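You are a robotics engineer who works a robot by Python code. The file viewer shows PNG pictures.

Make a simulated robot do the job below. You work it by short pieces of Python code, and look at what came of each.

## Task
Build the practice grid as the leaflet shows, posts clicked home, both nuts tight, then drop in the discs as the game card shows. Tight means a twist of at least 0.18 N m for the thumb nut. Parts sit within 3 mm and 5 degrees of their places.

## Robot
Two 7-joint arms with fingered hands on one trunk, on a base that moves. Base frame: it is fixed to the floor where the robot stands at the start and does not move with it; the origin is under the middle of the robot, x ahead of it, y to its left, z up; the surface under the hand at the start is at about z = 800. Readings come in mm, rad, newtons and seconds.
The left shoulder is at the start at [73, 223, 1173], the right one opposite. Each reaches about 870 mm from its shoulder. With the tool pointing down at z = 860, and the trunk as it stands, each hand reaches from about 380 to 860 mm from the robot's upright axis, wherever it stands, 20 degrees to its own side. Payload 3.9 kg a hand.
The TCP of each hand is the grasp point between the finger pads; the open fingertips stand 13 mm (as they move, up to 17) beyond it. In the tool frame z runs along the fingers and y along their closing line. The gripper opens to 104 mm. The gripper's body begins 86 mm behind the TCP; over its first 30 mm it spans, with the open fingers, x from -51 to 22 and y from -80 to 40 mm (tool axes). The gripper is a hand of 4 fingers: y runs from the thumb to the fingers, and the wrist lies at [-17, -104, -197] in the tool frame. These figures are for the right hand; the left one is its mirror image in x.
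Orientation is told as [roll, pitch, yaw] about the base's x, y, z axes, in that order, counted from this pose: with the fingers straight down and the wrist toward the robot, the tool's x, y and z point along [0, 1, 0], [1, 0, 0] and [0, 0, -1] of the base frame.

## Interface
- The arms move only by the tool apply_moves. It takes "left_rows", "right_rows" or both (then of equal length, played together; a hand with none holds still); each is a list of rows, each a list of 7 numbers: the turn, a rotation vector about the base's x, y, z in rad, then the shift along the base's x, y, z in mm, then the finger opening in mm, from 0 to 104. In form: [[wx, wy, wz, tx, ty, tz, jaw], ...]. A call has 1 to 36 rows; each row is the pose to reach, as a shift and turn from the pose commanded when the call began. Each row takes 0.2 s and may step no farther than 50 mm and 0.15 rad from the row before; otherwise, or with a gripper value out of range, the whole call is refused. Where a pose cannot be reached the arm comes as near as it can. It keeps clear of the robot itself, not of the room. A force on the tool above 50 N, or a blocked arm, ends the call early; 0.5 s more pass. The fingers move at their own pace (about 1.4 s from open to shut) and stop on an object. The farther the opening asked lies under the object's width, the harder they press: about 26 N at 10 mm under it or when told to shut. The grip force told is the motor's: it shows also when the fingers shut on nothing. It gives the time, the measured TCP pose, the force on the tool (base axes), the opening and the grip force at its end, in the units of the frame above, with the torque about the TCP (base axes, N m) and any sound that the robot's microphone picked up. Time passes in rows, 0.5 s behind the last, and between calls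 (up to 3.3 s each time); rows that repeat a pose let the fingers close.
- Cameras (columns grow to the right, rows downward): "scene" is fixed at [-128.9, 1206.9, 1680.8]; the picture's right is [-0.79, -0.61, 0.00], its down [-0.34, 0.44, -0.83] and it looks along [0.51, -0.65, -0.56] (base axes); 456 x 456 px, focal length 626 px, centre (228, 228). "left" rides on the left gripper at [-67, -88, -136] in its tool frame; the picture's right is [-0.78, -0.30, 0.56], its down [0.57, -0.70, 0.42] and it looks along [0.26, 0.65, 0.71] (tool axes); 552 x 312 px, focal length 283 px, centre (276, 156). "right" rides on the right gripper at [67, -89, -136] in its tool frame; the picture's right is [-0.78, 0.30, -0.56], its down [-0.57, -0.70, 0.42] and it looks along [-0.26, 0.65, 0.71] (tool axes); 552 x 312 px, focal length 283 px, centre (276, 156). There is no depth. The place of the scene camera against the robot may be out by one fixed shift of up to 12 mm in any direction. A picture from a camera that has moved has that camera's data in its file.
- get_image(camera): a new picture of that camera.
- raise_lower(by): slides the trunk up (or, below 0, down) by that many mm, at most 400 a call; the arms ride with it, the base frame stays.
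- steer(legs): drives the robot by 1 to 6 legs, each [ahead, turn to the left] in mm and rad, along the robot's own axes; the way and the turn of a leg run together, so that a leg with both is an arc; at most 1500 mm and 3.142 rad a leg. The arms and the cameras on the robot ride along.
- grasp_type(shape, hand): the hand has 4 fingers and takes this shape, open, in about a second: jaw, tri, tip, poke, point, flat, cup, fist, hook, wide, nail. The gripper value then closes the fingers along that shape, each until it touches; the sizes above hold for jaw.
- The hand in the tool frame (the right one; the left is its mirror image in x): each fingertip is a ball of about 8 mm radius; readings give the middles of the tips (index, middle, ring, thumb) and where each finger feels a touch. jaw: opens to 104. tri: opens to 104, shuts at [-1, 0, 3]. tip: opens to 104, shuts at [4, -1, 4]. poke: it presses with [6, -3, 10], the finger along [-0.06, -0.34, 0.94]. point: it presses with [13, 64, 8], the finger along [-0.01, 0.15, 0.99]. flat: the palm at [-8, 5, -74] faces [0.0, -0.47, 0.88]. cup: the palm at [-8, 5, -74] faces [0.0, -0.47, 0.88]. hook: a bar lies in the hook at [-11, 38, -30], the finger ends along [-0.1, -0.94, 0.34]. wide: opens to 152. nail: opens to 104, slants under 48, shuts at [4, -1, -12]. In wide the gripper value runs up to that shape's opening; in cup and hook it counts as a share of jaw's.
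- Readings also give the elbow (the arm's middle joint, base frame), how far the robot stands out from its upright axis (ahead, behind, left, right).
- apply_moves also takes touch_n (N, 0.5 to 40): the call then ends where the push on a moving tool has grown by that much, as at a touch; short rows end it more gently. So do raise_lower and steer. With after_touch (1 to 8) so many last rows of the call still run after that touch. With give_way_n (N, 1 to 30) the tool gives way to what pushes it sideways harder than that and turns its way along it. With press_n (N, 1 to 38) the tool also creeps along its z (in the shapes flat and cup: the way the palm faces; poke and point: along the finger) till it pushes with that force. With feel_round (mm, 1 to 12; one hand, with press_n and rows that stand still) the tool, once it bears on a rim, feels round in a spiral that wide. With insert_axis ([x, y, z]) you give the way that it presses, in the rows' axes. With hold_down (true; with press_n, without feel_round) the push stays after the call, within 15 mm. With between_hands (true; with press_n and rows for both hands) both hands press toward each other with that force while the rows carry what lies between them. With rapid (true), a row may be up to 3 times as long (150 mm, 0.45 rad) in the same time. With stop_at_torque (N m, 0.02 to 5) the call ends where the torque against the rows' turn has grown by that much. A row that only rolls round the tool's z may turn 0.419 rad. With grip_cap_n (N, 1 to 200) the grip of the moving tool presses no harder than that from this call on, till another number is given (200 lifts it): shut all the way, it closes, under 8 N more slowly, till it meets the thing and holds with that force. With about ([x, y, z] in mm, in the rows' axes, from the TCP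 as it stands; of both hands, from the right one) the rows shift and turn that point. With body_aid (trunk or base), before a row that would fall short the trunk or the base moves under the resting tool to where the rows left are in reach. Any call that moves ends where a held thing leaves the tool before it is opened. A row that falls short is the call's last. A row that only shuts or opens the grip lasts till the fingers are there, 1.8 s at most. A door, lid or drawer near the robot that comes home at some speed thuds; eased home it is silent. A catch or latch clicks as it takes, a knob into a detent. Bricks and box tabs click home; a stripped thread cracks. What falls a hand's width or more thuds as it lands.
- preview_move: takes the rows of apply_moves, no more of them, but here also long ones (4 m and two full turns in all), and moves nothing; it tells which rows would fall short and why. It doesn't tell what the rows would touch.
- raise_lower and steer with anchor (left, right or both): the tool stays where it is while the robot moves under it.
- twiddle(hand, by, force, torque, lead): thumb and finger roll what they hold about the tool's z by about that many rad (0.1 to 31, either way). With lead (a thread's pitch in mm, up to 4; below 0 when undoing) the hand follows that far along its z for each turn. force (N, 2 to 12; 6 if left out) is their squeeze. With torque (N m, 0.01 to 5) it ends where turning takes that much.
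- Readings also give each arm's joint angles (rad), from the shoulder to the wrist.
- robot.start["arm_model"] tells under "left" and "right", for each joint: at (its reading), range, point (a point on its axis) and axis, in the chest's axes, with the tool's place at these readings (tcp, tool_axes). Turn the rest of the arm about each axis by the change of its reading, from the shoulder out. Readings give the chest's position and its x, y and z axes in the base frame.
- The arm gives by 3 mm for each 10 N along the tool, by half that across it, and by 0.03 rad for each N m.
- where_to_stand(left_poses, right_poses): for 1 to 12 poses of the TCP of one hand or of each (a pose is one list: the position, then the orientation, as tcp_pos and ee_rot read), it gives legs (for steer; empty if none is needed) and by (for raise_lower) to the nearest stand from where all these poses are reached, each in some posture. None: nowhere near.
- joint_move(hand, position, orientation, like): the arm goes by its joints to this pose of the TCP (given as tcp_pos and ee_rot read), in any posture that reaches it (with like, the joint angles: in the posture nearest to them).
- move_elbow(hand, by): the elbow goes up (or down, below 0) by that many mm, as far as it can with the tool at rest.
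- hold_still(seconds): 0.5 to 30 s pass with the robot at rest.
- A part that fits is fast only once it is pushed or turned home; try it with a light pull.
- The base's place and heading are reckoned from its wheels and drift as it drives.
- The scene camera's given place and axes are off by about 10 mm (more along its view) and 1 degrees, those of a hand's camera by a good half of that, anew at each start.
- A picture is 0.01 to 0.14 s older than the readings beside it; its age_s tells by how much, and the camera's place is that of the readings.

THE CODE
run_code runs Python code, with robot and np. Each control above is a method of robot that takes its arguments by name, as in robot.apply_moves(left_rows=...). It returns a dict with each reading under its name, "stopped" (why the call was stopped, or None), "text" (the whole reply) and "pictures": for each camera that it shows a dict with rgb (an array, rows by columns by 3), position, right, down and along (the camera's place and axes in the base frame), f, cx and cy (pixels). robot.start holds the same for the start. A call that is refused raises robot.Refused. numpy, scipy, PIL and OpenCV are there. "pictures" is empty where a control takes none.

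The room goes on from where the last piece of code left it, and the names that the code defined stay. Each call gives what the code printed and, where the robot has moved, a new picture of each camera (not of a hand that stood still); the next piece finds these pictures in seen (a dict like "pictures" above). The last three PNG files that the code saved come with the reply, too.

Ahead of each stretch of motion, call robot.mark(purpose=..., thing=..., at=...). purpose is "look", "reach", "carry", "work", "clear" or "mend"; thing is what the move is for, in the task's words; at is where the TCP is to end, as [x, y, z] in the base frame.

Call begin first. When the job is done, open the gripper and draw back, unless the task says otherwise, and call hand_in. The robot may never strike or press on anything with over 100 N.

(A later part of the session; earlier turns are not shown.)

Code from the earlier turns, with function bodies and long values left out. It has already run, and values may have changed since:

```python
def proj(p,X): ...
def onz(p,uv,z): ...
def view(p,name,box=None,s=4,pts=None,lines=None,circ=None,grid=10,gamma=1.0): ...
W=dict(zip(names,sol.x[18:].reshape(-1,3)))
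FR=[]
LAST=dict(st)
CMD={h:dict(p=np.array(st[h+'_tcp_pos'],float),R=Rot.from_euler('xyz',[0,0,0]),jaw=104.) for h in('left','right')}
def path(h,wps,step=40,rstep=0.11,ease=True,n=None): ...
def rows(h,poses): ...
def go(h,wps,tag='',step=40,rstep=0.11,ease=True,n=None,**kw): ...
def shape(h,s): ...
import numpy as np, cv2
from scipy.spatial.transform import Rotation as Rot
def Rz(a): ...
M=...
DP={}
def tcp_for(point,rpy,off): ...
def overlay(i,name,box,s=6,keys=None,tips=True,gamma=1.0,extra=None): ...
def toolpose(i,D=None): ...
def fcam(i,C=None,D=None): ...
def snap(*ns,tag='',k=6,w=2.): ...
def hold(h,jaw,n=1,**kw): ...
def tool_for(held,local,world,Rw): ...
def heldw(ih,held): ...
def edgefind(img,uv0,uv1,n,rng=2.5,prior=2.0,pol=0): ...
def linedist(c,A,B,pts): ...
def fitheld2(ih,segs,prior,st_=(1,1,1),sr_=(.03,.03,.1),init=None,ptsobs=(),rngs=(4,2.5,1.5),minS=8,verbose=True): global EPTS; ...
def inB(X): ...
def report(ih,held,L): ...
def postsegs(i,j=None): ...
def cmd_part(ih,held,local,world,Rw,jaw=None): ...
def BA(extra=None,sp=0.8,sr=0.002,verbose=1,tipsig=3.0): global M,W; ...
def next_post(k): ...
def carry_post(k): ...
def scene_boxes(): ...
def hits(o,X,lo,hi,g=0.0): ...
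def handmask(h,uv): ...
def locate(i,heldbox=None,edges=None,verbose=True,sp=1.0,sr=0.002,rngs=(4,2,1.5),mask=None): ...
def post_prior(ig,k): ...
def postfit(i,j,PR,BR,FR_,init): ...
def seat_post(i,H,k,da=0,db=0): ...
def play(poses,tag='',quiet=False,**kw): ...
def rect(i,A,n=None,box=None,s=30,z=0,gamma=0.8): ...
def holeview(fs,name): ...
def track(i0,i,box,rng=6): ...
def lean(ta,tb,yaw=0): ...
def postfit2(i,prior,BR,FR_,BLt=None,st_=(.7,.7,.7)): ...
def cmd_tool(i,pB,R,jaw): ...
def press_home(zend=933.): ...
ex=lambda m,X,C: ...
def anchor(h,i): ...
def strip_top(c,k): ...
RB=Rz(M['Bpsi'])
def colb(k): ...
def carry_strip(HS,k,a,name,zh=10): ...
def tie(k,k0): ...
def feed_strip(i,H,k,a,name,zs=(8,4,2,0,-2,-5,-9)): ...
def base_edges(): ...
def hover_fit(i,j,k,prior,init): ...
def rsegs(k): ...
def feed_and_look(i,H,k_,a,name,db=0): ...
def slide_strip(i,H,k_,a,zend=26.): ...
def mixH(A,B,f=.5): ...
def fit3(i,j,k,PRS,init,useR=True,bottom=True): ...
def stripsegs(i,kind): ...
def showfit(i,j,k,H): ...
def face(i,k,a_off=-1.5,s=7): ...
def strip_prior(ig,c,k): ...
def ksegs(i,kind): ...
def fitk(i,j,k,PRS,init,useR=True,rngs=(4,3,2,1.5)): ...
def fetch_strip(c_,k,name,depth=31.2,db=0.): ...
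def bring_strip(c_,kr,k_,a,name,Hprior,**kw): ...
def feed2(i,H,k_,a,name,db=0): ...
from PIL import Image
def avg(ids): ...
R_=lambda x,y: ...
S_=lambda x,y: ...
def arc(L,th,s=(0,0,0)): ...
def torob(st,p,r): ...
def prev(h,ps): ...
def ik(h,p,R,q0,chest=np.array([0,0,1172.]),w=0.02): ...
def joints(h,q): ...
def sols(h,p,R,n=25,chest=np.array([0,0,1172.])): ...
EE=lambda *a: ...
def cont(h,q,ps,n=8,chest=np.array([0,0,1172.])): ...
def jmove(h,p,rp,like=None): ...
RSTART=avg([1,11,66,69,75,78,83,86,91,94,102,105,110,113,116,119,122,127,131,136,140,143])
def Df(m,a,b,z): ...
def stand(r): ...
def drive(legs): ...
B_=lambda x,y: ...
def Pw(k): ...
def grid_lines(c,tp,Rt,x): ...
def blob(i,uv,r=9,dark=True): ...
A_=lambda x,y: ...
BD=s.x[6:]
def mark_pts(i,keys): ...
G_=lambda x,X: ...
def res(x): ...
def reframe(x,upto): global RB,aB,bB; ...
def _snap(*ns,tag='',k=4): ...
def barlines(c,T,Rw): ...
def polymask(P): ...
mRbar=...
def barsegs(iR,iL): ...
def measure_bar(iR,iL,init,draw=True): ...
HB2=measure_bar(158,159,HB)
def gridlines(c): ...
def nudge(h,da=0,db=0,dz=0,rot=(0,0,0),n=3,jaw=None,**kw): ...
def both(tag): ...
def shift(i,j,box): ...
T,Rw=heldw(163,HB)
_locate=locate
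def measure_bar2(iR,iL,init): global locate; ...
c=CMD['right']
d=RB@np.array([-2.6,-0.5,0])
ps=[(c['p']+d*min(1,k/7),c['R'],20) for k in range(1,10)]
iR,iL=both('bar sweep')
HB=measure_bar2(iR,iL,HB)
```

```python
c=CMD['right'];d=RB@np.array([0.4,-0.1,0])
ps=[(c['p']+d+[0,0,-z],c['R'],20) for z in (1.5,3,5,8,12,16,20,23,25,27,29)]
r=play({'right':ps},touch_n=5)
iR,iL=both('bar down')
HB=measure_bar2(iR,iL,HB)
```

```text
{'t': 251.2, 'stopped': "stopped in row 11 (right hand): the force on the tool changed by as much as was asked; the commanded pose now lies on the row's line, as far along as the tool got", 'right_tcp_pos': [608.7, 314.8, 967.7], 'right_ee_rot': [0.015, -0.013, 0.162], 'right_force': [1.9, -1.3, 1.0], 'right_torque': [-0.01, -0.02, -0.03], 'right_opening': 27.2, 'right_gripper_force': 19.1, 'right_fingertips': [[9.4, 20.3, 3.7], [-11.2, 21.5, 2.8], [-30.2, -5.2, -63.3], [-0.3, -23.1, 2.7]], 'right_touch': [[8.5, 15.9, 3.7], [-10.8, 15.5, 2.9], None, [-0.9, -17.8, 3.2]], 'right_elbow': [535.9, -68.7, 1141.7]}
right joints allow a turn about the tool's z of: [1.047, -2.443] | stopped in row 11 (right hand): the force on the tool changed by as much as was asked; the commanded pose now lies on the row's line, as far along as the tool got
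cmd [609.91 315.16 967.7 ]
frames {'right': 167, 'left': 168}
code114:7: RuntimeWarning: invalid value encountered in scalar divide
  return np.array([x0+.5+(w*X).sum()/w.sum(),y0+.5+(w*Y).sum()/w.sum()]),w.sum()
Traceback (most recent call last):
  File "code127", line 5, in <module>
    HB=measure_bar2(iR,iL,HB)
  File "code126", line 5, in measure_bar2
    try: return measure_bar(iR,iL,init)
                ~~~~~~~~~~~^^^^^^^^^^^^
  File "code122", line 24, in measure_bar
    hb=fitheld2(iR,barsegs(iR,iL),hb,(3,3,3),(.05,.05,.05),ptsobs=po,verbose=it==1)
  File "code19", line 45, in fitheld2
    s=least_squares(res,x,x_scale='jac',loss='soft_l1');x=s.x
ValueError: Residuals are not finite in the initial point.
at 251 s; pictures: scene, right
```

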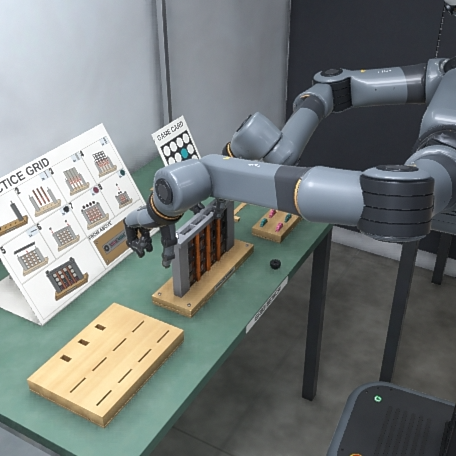

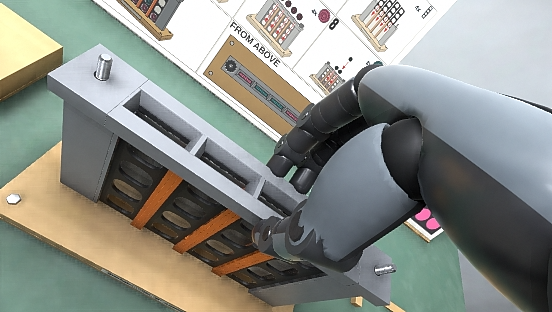

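```python
lo,hi=(-BD[1],-BD[0],-BD[2]),(BD[1],BD[0],0)
locate(167,heldbox=(HB,lo,hi),mask=mRbar,sp=2,sr=0.004)
HB4=fitheld2(167,barsegs(167,168),HB,(2,2,2),(.03,.03,.03))
T,Rw=heldw(167,HB4);print(inB(T+Rw@[0,102.9,-11]),inB(T+Rw@[0,-102.9,-11]),np.degrees(Rot.from_matrix(RB.T@Rw).as_rotvec()),M['H'])
overlay(168,'a.png',(330,20,552,250),6,tips=False,gamma=0.85,extra=barlines(fcam(168),T,Rw))
overlay(167,'b.png',(30,30,410,312),4,tips=False,gamma=0.8)
```

```text
locate 167 [-0.9  1.6  4.5  1.9  0.   0.6] true-cmd [ 0.6 -0.4  0.7] [(20, -0.0), (15, 0.2), (13, -0.2), (22, 0.3), (11, -0.2), (13, 0.2), (13, 0.3), (7, -0.2), (18, -0.0), (18, 0.1), (20, -1.4), (21, 0.0), (20, -0.0), (20, 0.2)]
held [ 0.03 -0.01  0.06] [-0.07 -0.51  0.02] edge res [(167, 14, -0.22), (167, 14, -0.18), (167, 8, 0.12), (167, 3, 0.69), (167, 3, 0.25), (167, 6, 0.04), (167, 7, 0.05), (167, 4, -0.27), (168, 10, 0.03), (168, 12, 0.3), (168, 8, -0.04), (168, 3, -0.19)]
[ -0.38 103.34 132.51] [  -0.4  -102.46  133.31] [-0.22 -0.75 -0.  ] 130.5489752316985
at 251 s; pictures: a.png, b.png
```

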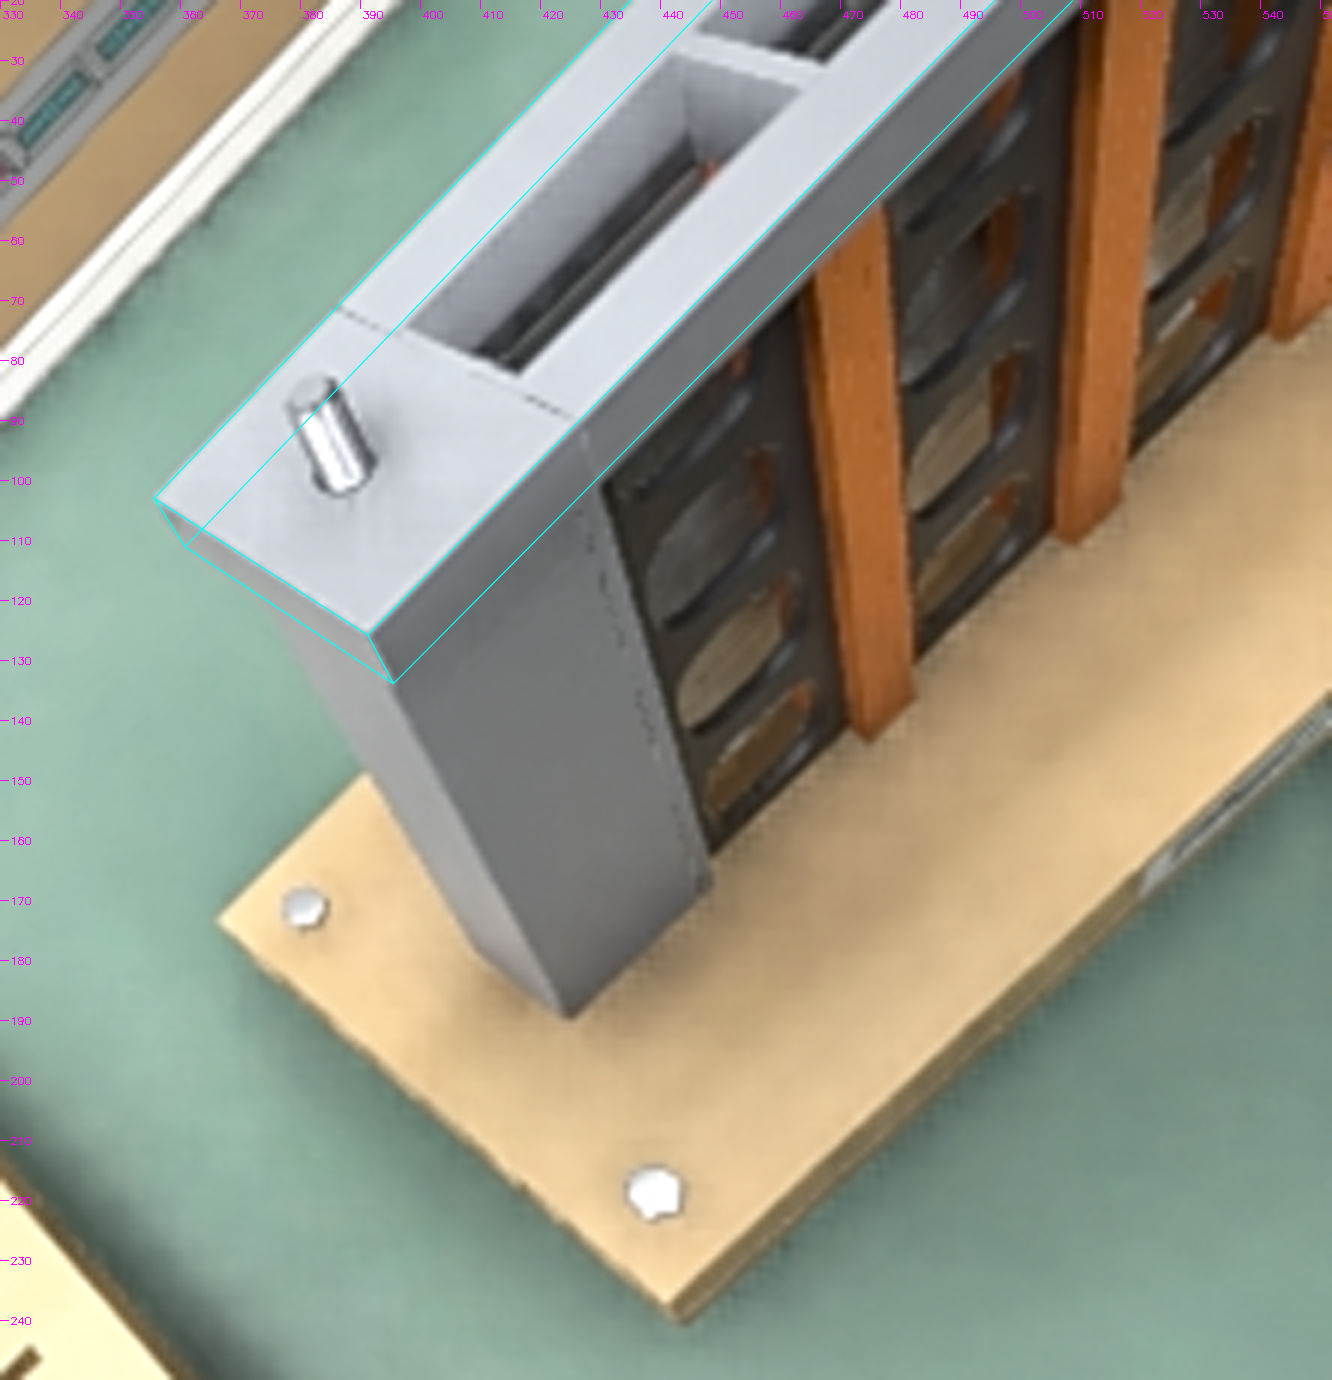

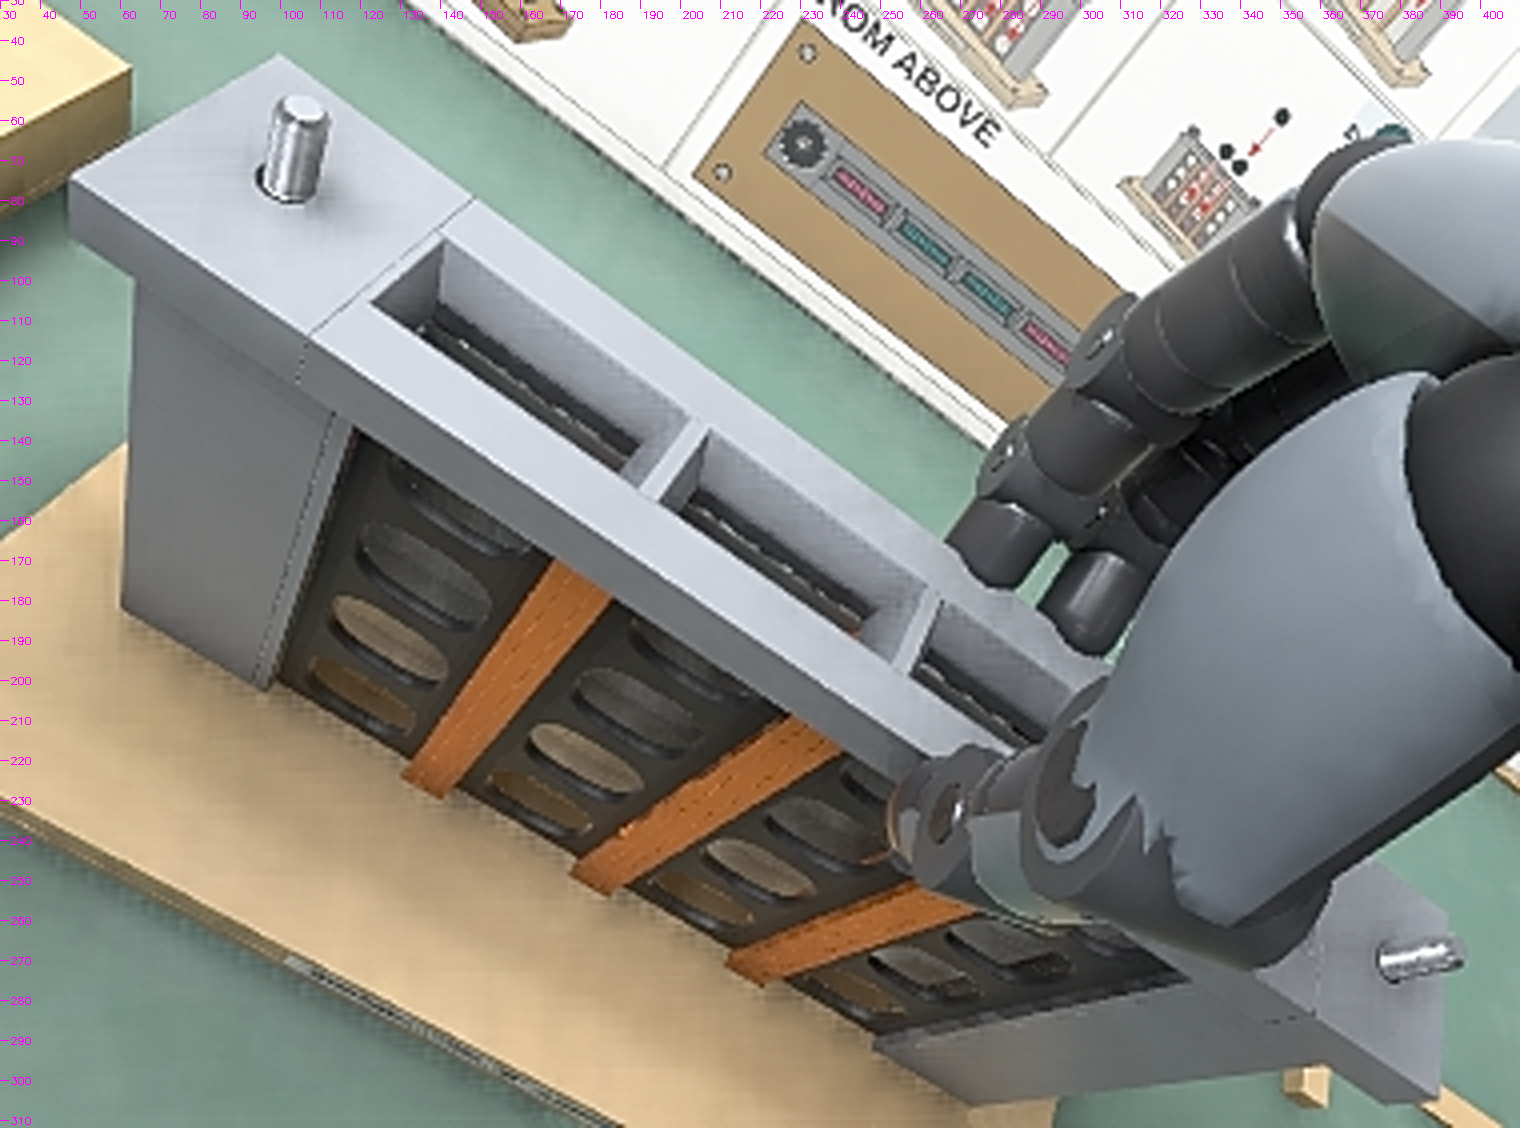

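```python
r=hold('right',20,n=5,press_n=7)
iR,iL=both('bar pressed')
locate(iR,heldbox=(HB,lo,hi),mask=mRbar,sp=2,sr=0.004)
HB4=fitheld2(iR,barsegs(iR,iL),HB4,(2,2,2),(.03,.03,.03))
T,Rw=heldw(iR,HB4);print(inB(T+Rw@[0,102.9,0]),inB(T+Rw@[0,-102.9,0]),np.degrees(Rot.from_matrix(RB.T@Rw).as_rotvec()),M['H'])
overlay(iL,'a.png',(330,20,552,250),6,tips=False,gamma=0.85,extra=barlines(fcam(iL),T,Rw))
```

```text
{'t': 252.3, 'stopped': None, 'right_tcp_pos': [608.7, 314.9, 967.4], 'right_ee_rot': [0.017, -0.015, 0.162], 'right_force': [2.3, -2.3, 5.7], 'right_mean force': [2.24, -1.82, 4.64], 'right_torque': [0.03, -0.05, -0.03], 'right_opening': 27.2, 'right_gripper_force': 20.0, 'right_fingertips': [[9.4, 20.3, 3.7], [-11.2, 21.5, 2.8], [-30.2, -5.2, -63.3], [-0.7, -23.0, 2.4]], 'right_touch': [[8.9, 16.1, 4.6], [-10.7, 16.1, 2.6], None, [-1.5, -18.0, 4.5]], 'right_elbow': [534.6, -70.9, 1141.5]}
right joints allow a turn about the tool's z of: [1.047, -2.443]
cmd [608.7 314.9 967.4]
frames {'right': 169, 'left': 170}
locate 169 [-0.5  2.7  4.4  0.9  0.   0.8] true-cmd [ 1.9 -0.   1. ] [(20, -0.0), (15, 0.2), (13, -0.2), (22, 0.3), (11, -0.2), (13, 0.3), (13, 0.3), (7, -0.1), (18, -0.0), (18, 0.1), (21, -1.3), (21, 0.0), (20, 0.0), (20, 0.2)]
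held [0.09 0.43 0.12] [-0.45 -0.16 -0.15] edge res [(169, 14, -0.39), (169, 14, -0.32), (169, 8, 0.12), (169, 3, 0.66), (169, 3, 0.16), (169, 7, 0.06), (169, 7, 0.03), (169, 3, -0.48), (170, 10, 0.31), (170, 12, 0.54), (170, 8, 0.04), (170, 4, -0.34)]
[  0.02 103.91 142.94] [  -0.71 -101.87  145.14] [-0.61 -0.99 -0.2 ] 130.5489752316985
at 252 s; pictures: scene, a.png
```

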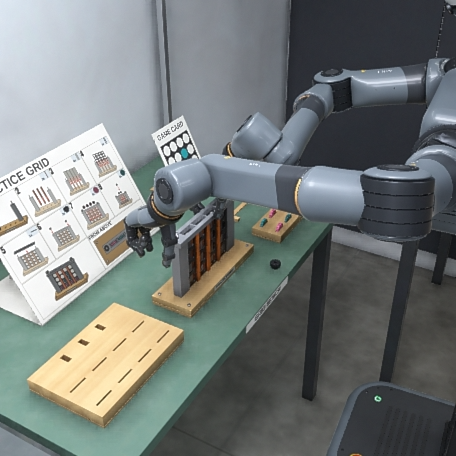

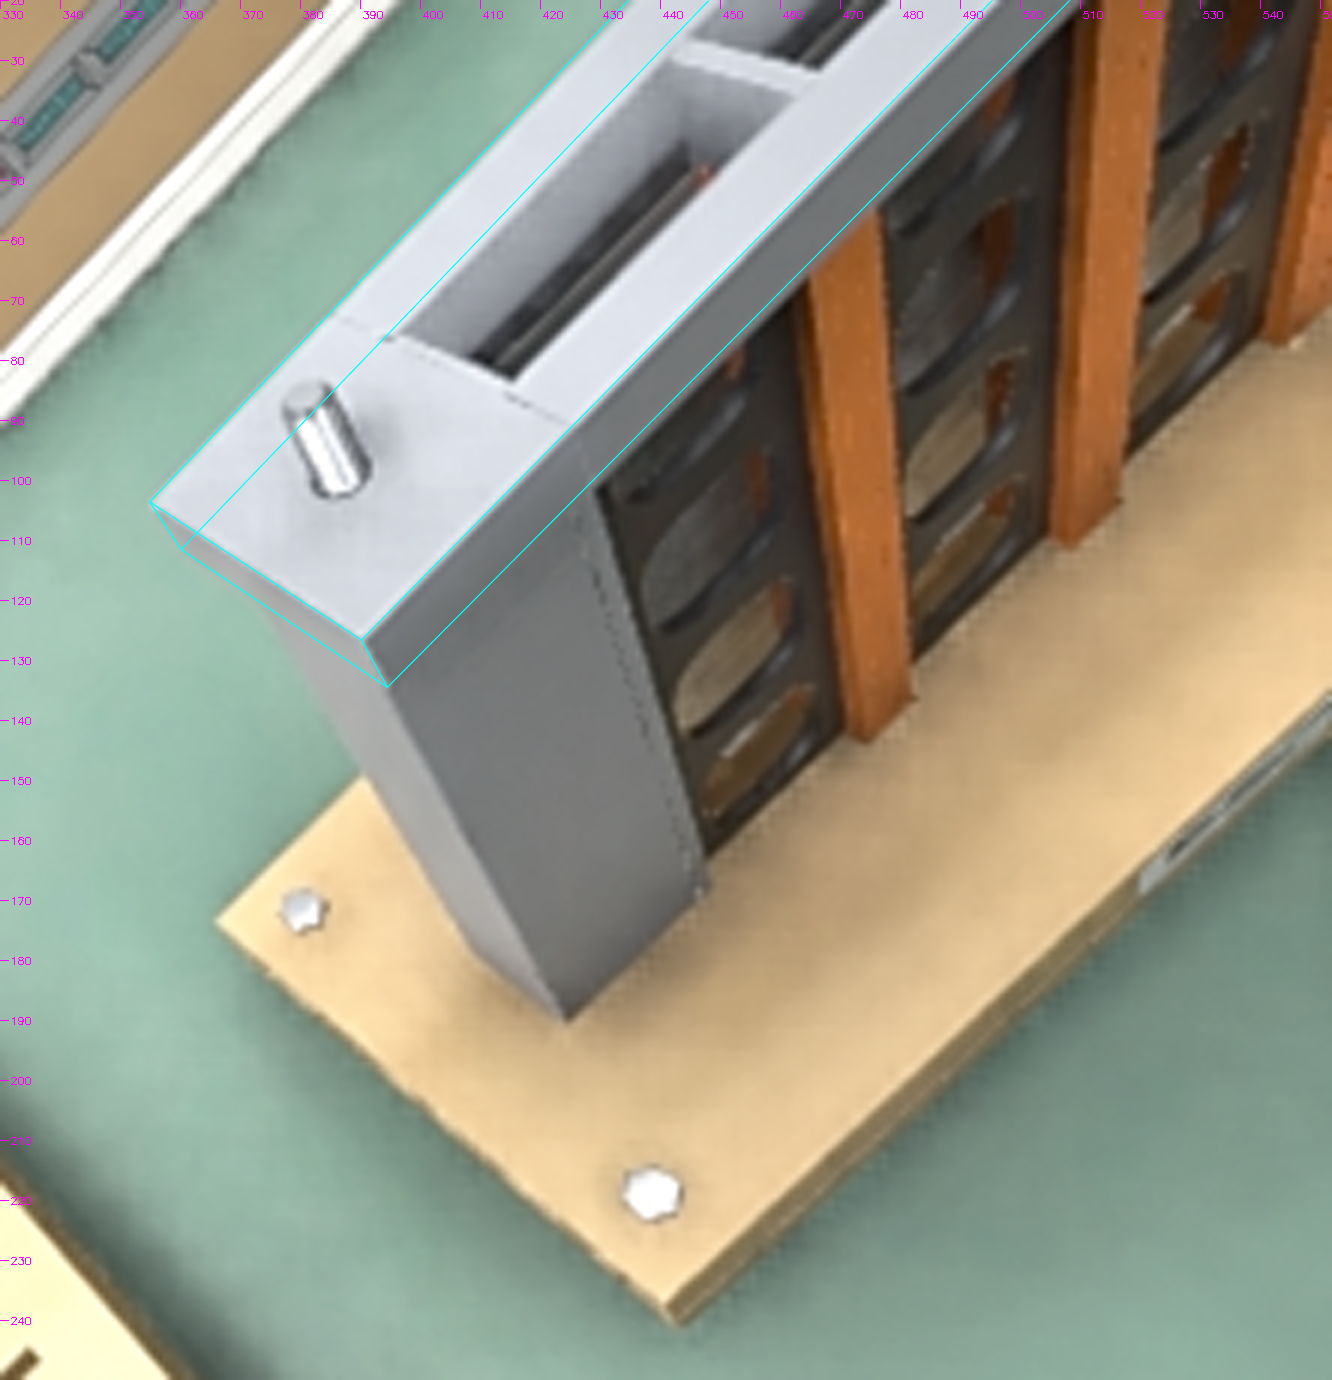

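```python
print(proj(fcam(146),W['nut']),proj(fcam(1),W['nut']))
S=avg([142,146,148,150,152,157,160])
a=S[252:278,262:290];b=avg([148,150,152,6])[178:204,295:323];c_=RSTART[203:235,50:84]
up=lambda im,s:cv2.resize((255*(im/255.)**0.55).astype(np.uint8),None,fx=s,fy=s,interpolation=cv2.INTER_CUBIC)
cv=np.zeros((640,1700,3),np.uint8);A=up(a,20);B=up(b,20);C=up(c_,17);cv[:A.shape[0],:A.shape[1]]=A;cv[:B.shape[0],560:560+B.shape[1]]=B;cv[:C.shape[0],1120:1120+C.shape[1]]=C
Image.fromarray(cv).save('a.png')
view(FR[159]['p'],'b.png',(200,0,280,100),12)
# left frames that see nut 1
for i,f in enumerate(FR):
    if f['n']=='left' and 'tp' in f:
        c=fcam(i);uv=proj(c,W['nut'])
        if 0<uv[0]<552 and 0<uv[1]<312 and (W['nut']-c['position'])@c['along']>0: print(i,uv.round())
```

```text
[275.28 262.45] [ 66.47 218.89]
2 [530. 140.]
at 252 s; pictures: a.png, b.png
```

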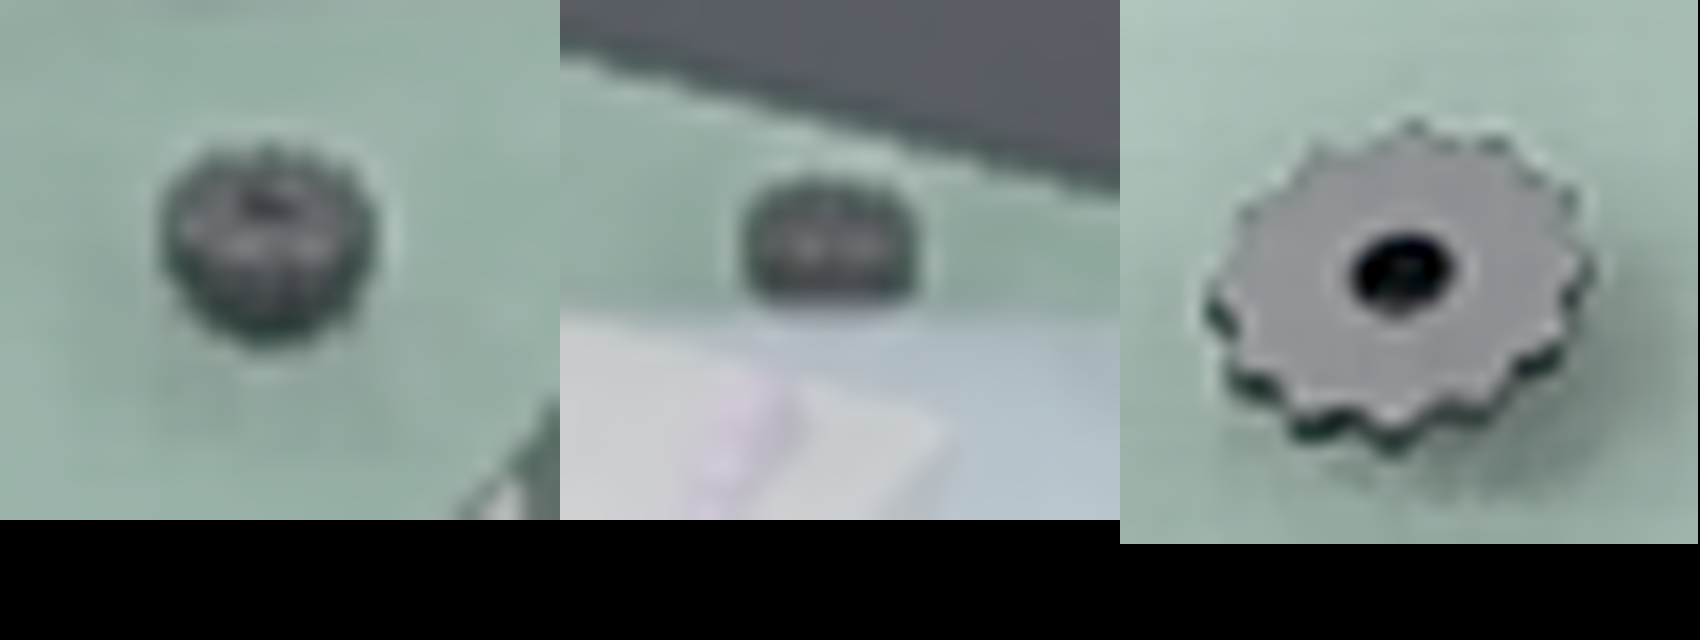

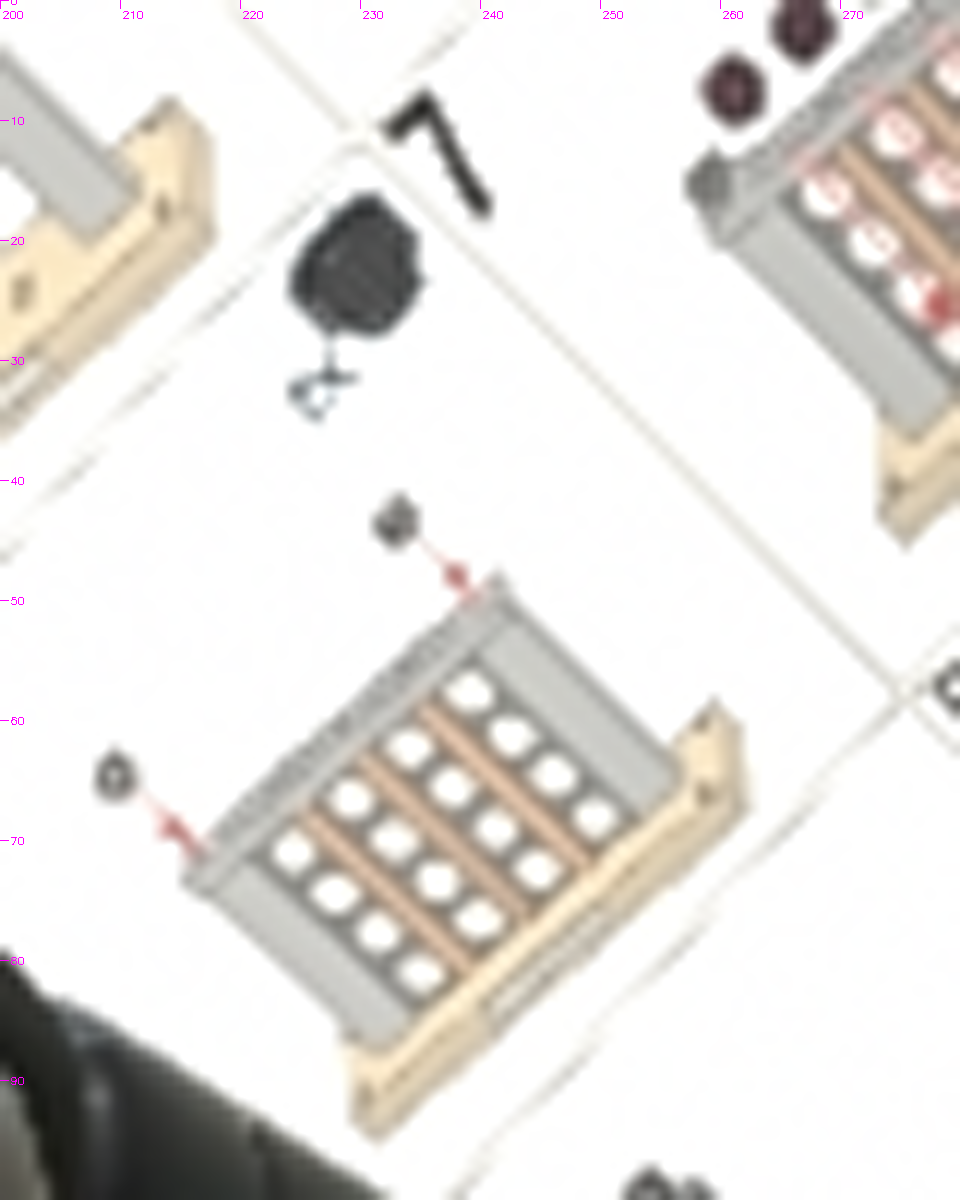

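```python
cR=CMD['right'];cL=CMD['left']
N1=W['nut'].copy();N2=W['nut2'].copy()
YL=-0.05;YR=0.35
hovL=tcp_for([N1[0],N1[1],811+62],(0,0,YL),(-4,-1,3.5));hovR=tcp_for([N2[0],N2[1],811+62],(0,0,YR),(4,-1,3.5));print(hovL,hovR)
pr=[(cR['p'],cR['R'],50)]
CMDs=dict(cR);CMD['right']=dict(cR,jaw=50)
pr+=path('right',[(cR['p']+[0,0,32],None,50),((632,215,1015),(0,0,0.2),50),((650,20,975),(0,0,YR),50),(hovR+[3,15,25],(0,0,YR),50),(hovR,(0,0,YR),50)],40,0.1,True,None)
CMD['right']=CMDs
pl=[(cL['p'],cL['R'],cL['jaw'])]*4+path('left',[((530,440,1008),(0,0,-0.1),43.5),((510,290,965),(0,0,YL),43.5),(hovL,(0,0,YL),43.5)],40,0.1,True,len(pr)-4)
pv=robot.preview_move(right_rows=rows('right',pr),left_rows=rows('left',pl));print(len(pr),pv['text'])
if 'every row is in reach' in pv['text']:
    robot.mark(purpose='clear',thing='top bar',at=[float(x) for x in cR['p']+[0,0,32]])
    r=play({'right':pr[:3]})
    robot.mark(purpose='reach',thing='thumb nuts',at=[float(x) for x in hovR])
    r=play({'right':pr[3:],'left':pl[3:]})
```

```text
[499.15 209.49 876.5 ] [ 623.96 -142.42  876.5 ]
17 every row is in reach
left fingertips at the last pose, as now bent (base frame): [[529.0, 198.0, 873.0], [529.0, 218.0, 873.0], [494.0, 239.0, 931.0], [470.0, 210.0, 874.0]]
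right fingertips at the last pose, as now bent (base frame): [[640.0, -126.0, 868.0], [647.0, -145.0, 869.0], [628.0, -172.0, 936.0], [601.0, -151.0, 870.0]]
{'t': 255.3, 'stopped': None, 'right_tcp_pos': [613.4, 293.3, 999.5], 'right_ee_rot': [0.01, -0.009, 0.173], 'right_force': [0.5, 0.6, 0.1], 'right_torque': [0.05, 0.01, -0.03], 'right_opening': 50.1, 'right_gripper_force': 0.1, 'right_fingertips': [[10.3, 32.1, 4.1], [-11.6, 32.8, 3.9], [-30.0, -6.3, -54.3], [-0.2, -35.0, 2.8]], 'right_elbow': [545.2, -89.9, 1150.0]}
right joints allow a turn about the tool's z of: [1.222, -2.618]
cmd [ 613.77  293.16 1002.8 ]
{'t': 260.7, 'stopped': None, 'right_tcp_pos': [622.9, -140.5, 873.7], 'right_ee_rot': [-0.002, -0.007, 0.349], 'right_force': [0.6, 0.2, -0.5], 'right_torque': [0.01, 0.03, 0.02], 'right_opening': 50.1, 'right_gripper_force': 0.1, 'right_fingertips': [[10.3, 32.1, 4.1], [-11.6, 32.8, 3.9], [-30.0, -6.3, -54.3], [-0.2, -35.0, 2.8]], 'right_elbow': [343.6, -461.3, 1192.2]}
left joints allow a turn about the tool's z of: [4.363, -1.047] | right joints allow a turn about the tool's z of: [1.745, -0.524]
cmd [ 623.96 -142.42  876.5 ]
{'t': 260.7, 'stopped': None, 'left_tcp_pos': [498.7, 208.8, 879.3], 'left_ee_rot': [0.002, -0.004, -0.055], 'left_force': [0.0, 0.3, -0.4], 'left_torque': [0.01, 0.01, -0.01], 'left_opening': 43.4, 'left_gripper_force': 0.1, 'left_fingertips': [[-9.4, 30.3, 3.3], [11.1, 29.1, 3.5], [29.8, -7.0, -54.1], [-0.2, -30.7, 3.5]], 'left_elbow': [107.8, 292.8, 887.5]}
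left joints allow a turn about the tool's z of: [4.363, -1.047] | right joints allow a turn about the tool's z of: [1.745, -0.524]
cmd [499.15 209.49 876.5 ]
at 261 s; pictures: scene, right, left
```

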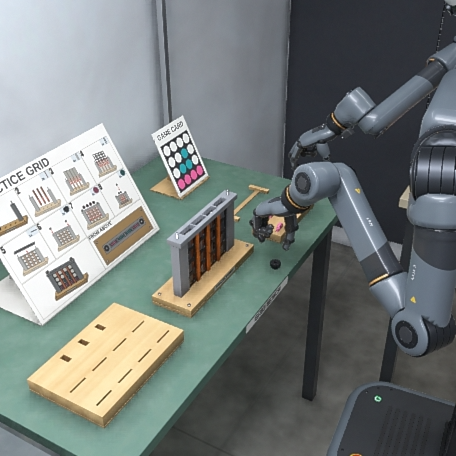

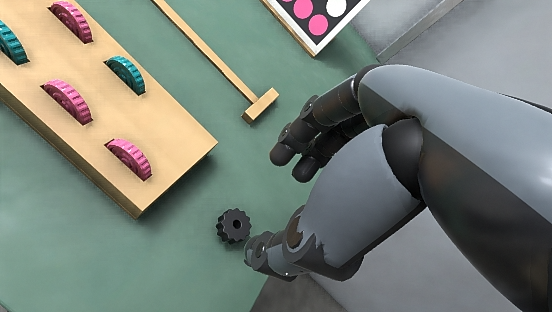

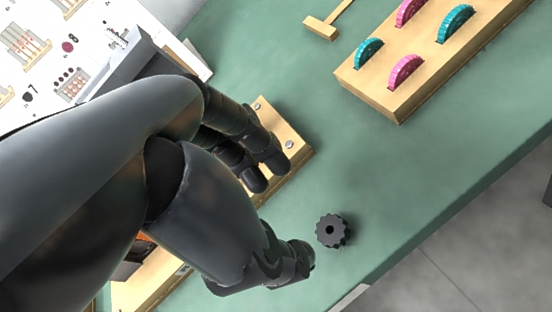

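```python
r=shape('right','tip');r=shape('left','tip')
iR,iL,iS=snap('right','left','scene',tag='over nuts',w=0.5)
overlay(iR,'a.png',(95,110,275,260),8,keys=['dBR','dFR','dbFR'],tips=False,gamma=0.6)
overlay(iL,'b.png',(250,60,420,260),7,keys=['dBL','dFL','dbFL','baseFR','screwFR','screwBR','baseBR'],tips=False,gamma=0.6)
for i,N in((iR,N2),(iL,N1)):
    c=fcam(i);print(proj(c,N))
```

```text
{'t': 261.6, 'stopped': None, 'right_tcp_pos': [623.2, -140.1, 873.5], 'right_ee_rot': [-0.001, -0.006, 0.348], 'right_force': [-0.5, 0.0, -1.3], 'right_torque': [-0.01, -0.01, 0.0], 'right_opening': 104.1, 'right_gripper_force': 0.0, 'right_fingertips': [[12.0, 58.1, 2.6], [-11.1, -2.8, -41.8], [-30.0, -6.3, -54.3], [-0.2, -59.7, 1.3]], 'right_elbow': [339.8, -462.0, 1191.6]}

{'t': 262.5, 'stopped': None, 'left_tcp_pos': [498.9, 209.3, 879.3], 'left_ee_rot': [0.001, -0.002, -0.055], 'left_force': [0.1, -1.0, -0.2], 'left_torque': [0.01, 0.02, -0.03], 'left_opening': 92.2, 'left_gripper_force': 0.1, 'left_fingertips': [[-12.3, 58.3, 2.8], [10.2, -2.9, -43.8], [29.8, -7.0, -54.1], [0.5, -59.4, 0.2]], 'left_elbow': [107.8, 292.8, 887.5]}

frames {'right': 171, 'left': 172, 'scene': 173}
[235.77 221.45]
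[329.55 228.83]
at 271 s; pictures: scene, right, left, a.png, b.png
```

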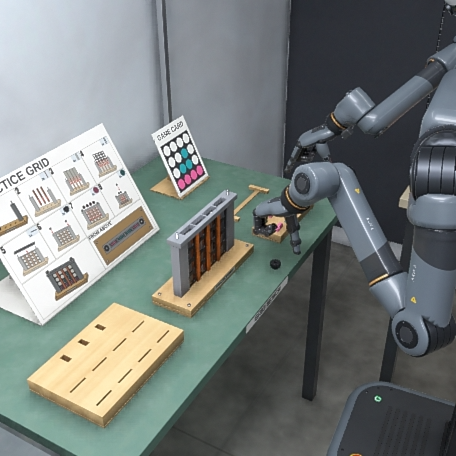

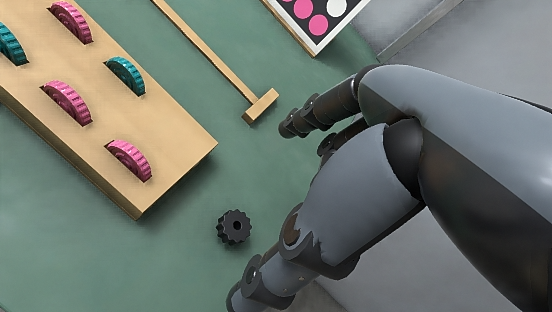

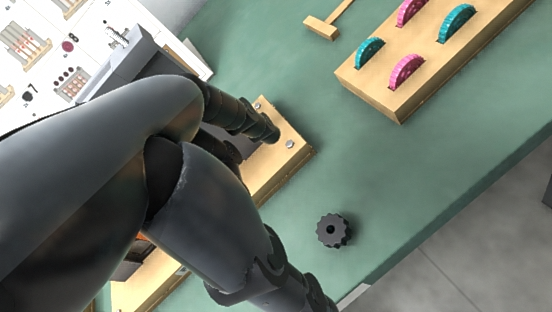

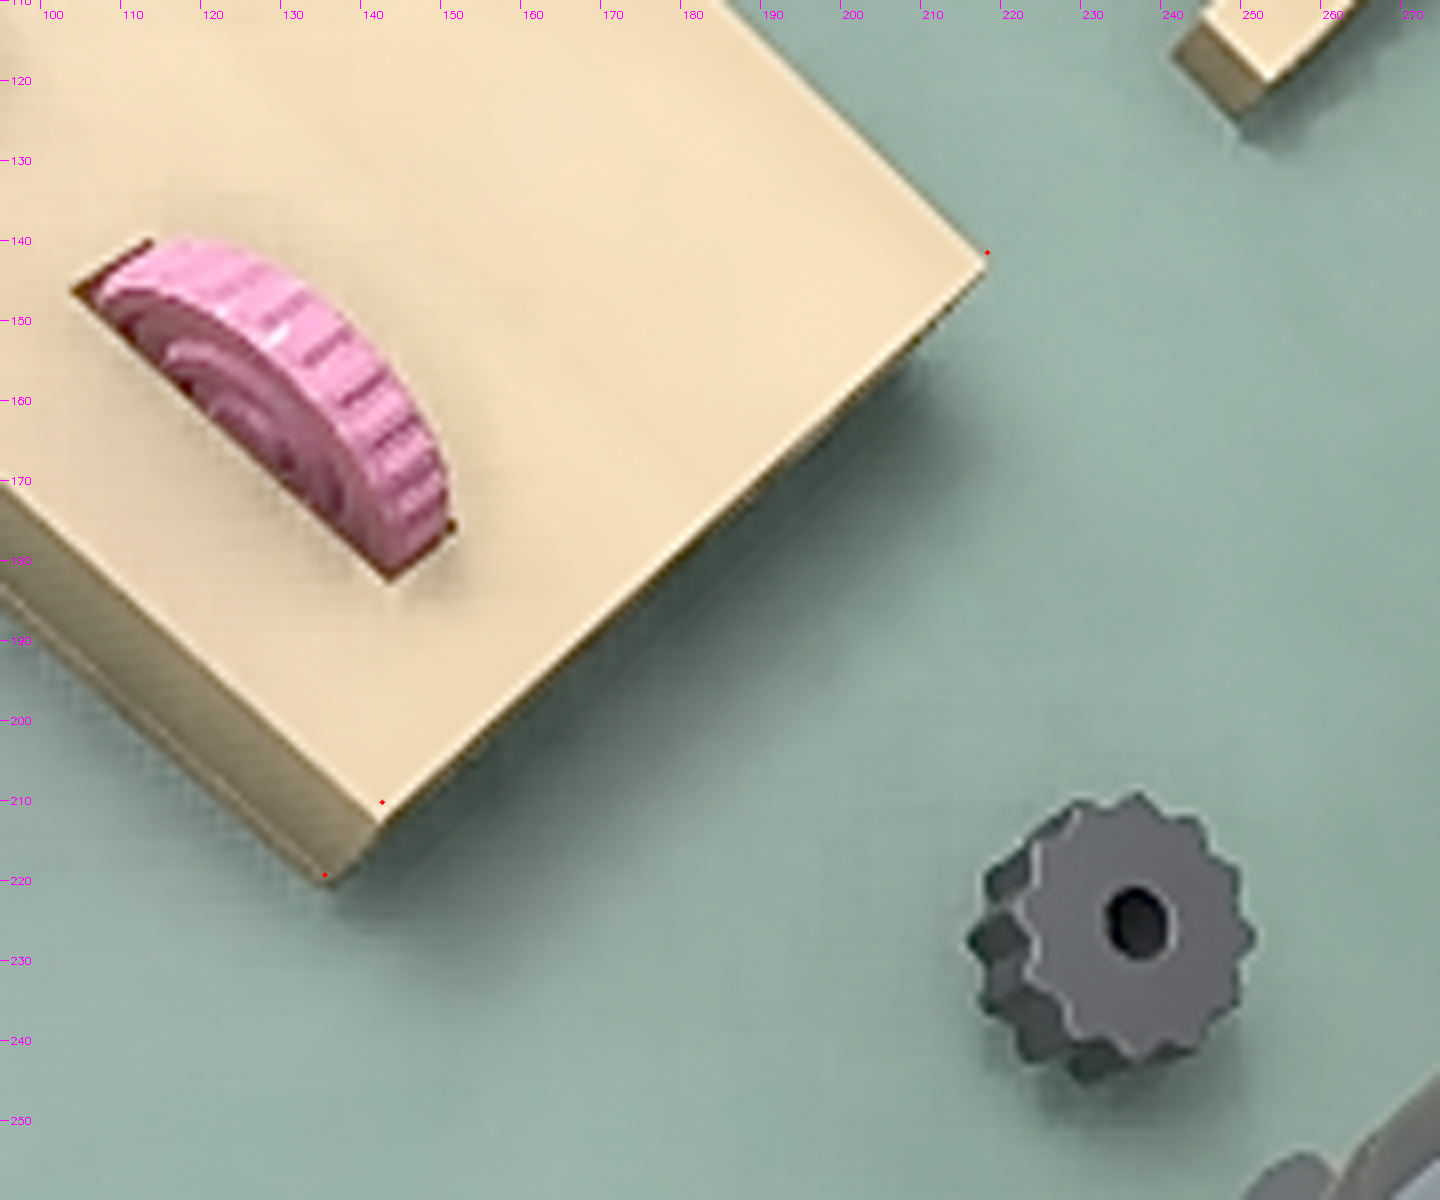

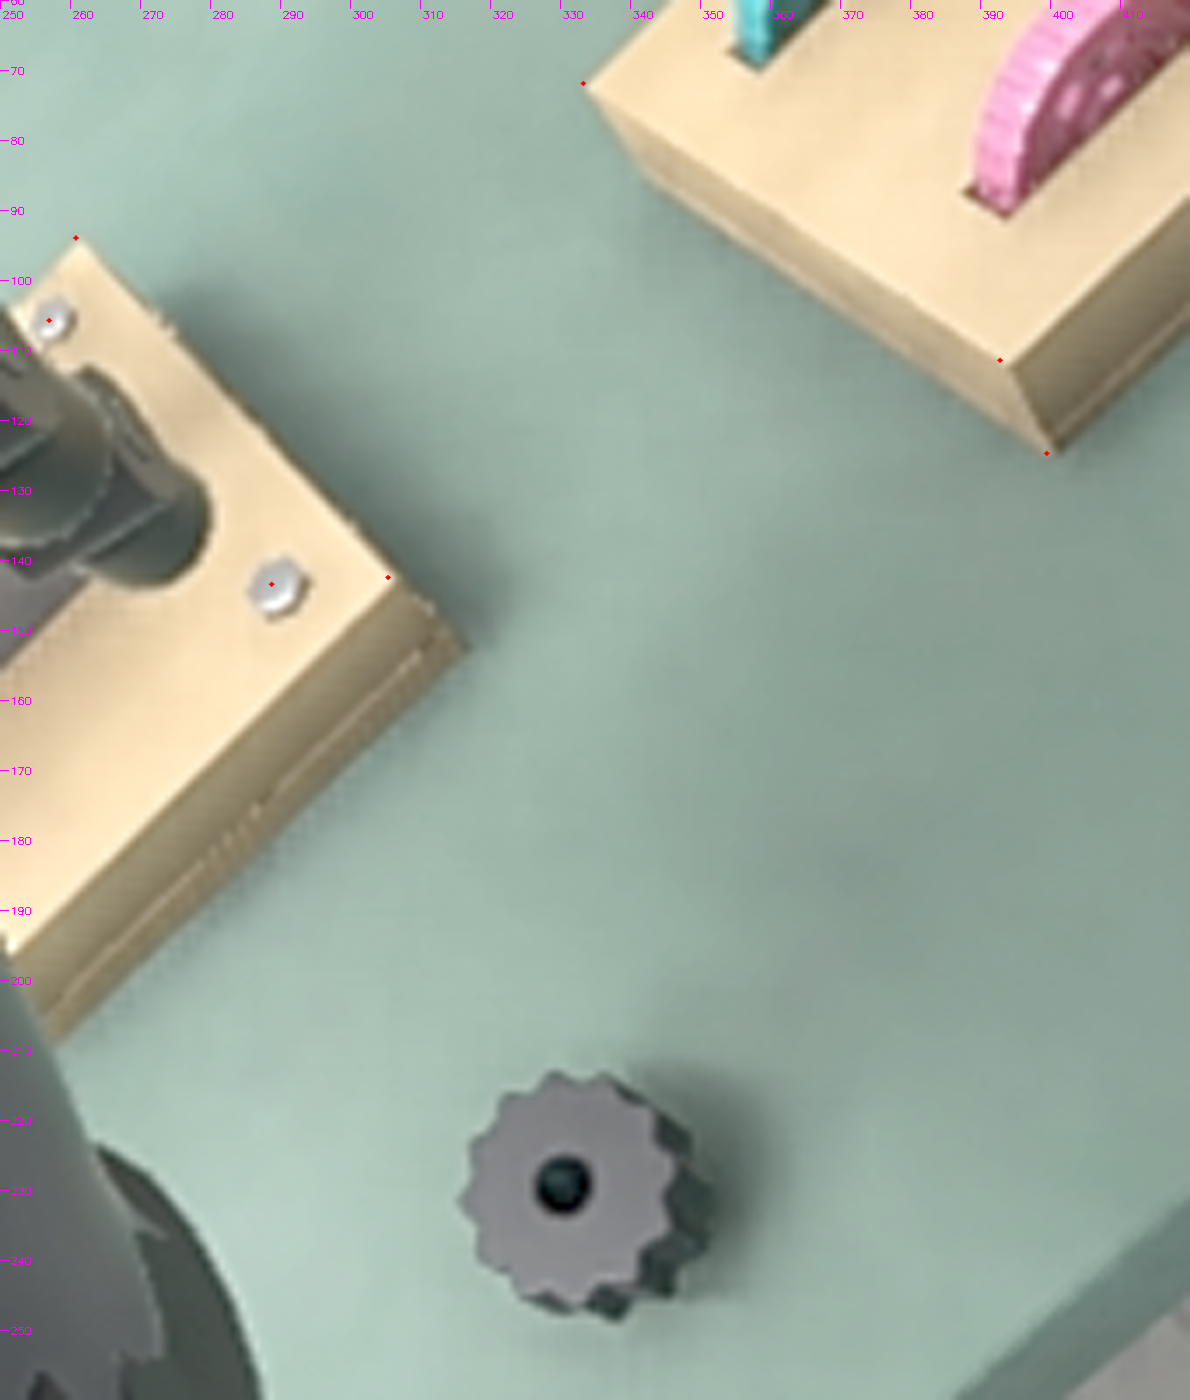

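```python
cr_=fcam(171);cl_=fcam(172)
A_=lambda x,y:(95+x/8,110+y/8);B_=lambda x,y:(250+x/7,60+y/7)
n2=onz(cr_,A_(1137,923),815.5);n1=onz(cl_,B_(563,1185),815.5);print(n2,N2,n1,N1)
print('r tips',[np.linalg.norm(onz(cr_,A_(*p),815.5)-n2).round(1) for p in[(1257,937),(1137,790),(1137,1060),(1015,907)]],'valley',np.linalg.norm(onz(cr_,A_(1240,905),815.5)-n2))
print('hole r',[np.linalg.norm(onz(cr_,A_(*p),815.5)-n2).round(1) for p in[(1137,886),(1137,961),(1105,920),(1169,926)]])
tipw=onz(cr_,A_(1015,907),815.5)
for dz in(7,8,9,10,12,14): print(dz,(proj(cr_,tipw-[0,0,dz])-[95,110])*8)
print('rack corners',onz(cr_,A_(990,264),822)-Pw('dBR'),onz(cr_,A_(381,822),822)-Pw('dFR'),onz(cl_,B_(1012,366),822)-Pw('dFL'),onz(cl_,B_(397,580),822.2)-Pw('baseFR'))
print('slot',[ (Rz(M['Dpsi']).T@(onz(cr_,A_(*p),822)-[M['Dx'],M['Dy'],822])).round(1) for p in [(70,291),(150,238),(388,584),(458,526)]])
print(toolpose(171)[0],CMD['right']['p'],toolpose(172)[0],CMD['left']['p'])
print(LAST['left_fingertips'],LAST['left_opening'])
```

```text
[ 620.56 -141.91  815.5 ] [ 621.65 -139.    815.76] [497.22 205.09 815.5 ] [497.95 205.54 815.4 ]
r tips [np.float64(13.1), np.float64(13.0), np.float64(12.7), np.float64(12.5)] valley 11.586454940225977
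hole r [np.float64(3.5), np.float64(3.6), np.float64(3.3), np.float64(3.4)]
7 [983.04 926.7 ]
8 [978.58 929.41]
9 [974.16 932.1 ]
10 [969.76 934.77]
12 [961.06 940.06]
14 [952.47 945.29]
rack corners [-0.65 -1.11 -0.03] [-1.01 -1.19 -0.03] [-1.55 -0.4  -0.03] [-1.24 -0.78 -0.04]
slot [array([-26.8, -59.2,   0. ]), array([-19.2, -59. ,   0. ]), array([-27. , -92.2,   0. ]), array([-19.4, -92.2,   0. ])]
[ 624.21 -140.86  874.08] [ 623.96 -142.42  876.5 ] [499.23 210.46 878.74] [499.15 209.49 876.5 ]
[[-12.3, 58.3, 2.8], [10.2, -2.9, -43.8], [29.8, -7.0, -54.1], [0.5, -59.4, 0.2]] 92.2
at 271 s; pictures: none, as the robot has not moved
```

```python
gR=tcp_for([n2[0],n2[1],811],(0,0,YR),(4,-1,3.5));gL=tcp_for([n1[0],n1[1],811],(0,0,YL),(-4,-1,3.5))
oR=toolpose(171)[0]-CMD['right']['p'];oL=toolpose(172)[0]-CMD['left']['p']
tR=gR-oR*0.6;tL=gL-oL*0.6
pr=path('right',[(tR+[0,0,22],None,46),(tR,None,42)],12,0.1,True,8);pl=path('left',[(tL+[0,0,22],None,46),(tL,None,42)],12,0.1,True,8)
robot.mark(purpose='reach',thing='thumb nuts',at=[float(x) for x in gR])
r=play({'right':pr,'left':pl})
iR,iL=snap('right','left',tag='at nuts',w=0.5)
overlay(iR,'a.png',(210,120,340,280),7,gamma=0.6)
overlay(iL,'b.png',(212,120,342,280),7,gamma=0.6)
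for i,n in((iR,n2),(iL,n1)):
    tp,Rt=toolpose(i);print(tp,Rt.T@(n-tp),proj(fcam(i),n))
```

```text
{'t': 274.2, 'stopped': None, 'right_tcp_pos': [619.4, -144.4, 812.2], 'right_ee_rot': [-0.001, -0.005, 0.348], 'right_force': [-2.8, -0.1, 6.5], 'right_torque': [0.02, 0.04, 0.01], 'right_opening': 43.1, 'right_gripper_force': 8.7, 'right_fingertips': [[8.6, 25.0, 4.0], [-10.7, -2.5, -46.1], [-30.0, -6.3, -54.3], [-0.6, -35.7, 3.0]], 'right_touch': [[13.9, 25.6, 12.5], None, None, [3.7, -39.2, 13.1]], 'right_elbow': [337.7, -462.4, 1132.3]}
left joints allow a turn about the tool's z of: [4.538, -0.873] | right joints allow a turn about the tool's z of: [1.92, -0.524]
cmd [ 622.72 -146.26  815.95]
{'t': 274.2, 'stopped': None, 'left_tcp_pos': [497.9, 209.2, 814.4], 'left_ee_rot': [0.001, -0.004, -0.055], 'left_force': [-0.6, 0.5, 0.5], 'left_torque': [-0.01, 0.02, 0.0], 'left_opening': 42.4, 'left_gripper_force': 0.1, 'left_fingertips': [[-8.5, 28.1, 3.8], [11.3, -4.4, -45.5], [29.8, -7.0, -54.1], [-0.3, -29.3, 3.1]], 'left_elbow': [74.7, 296.2, 895.5]}
left joints allow a turn about the tool's z of: [4.538, -0.873] | right joints allow a turn about the tool's z of: [1.92, -0.524]
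cmd [498.37 208.45 813.16]
frames {'right': 174, 'left': 175}
[ 620.95 -144.99  814.13] [ 3.03  0.69 -1.37] [281.86 191.84]
[498.25 209.52 813.85] [-4.48 -0.79 -1.65] [282.1 203.4]
at 274 s; pictures: scene, right, left, a.png, b.png
```

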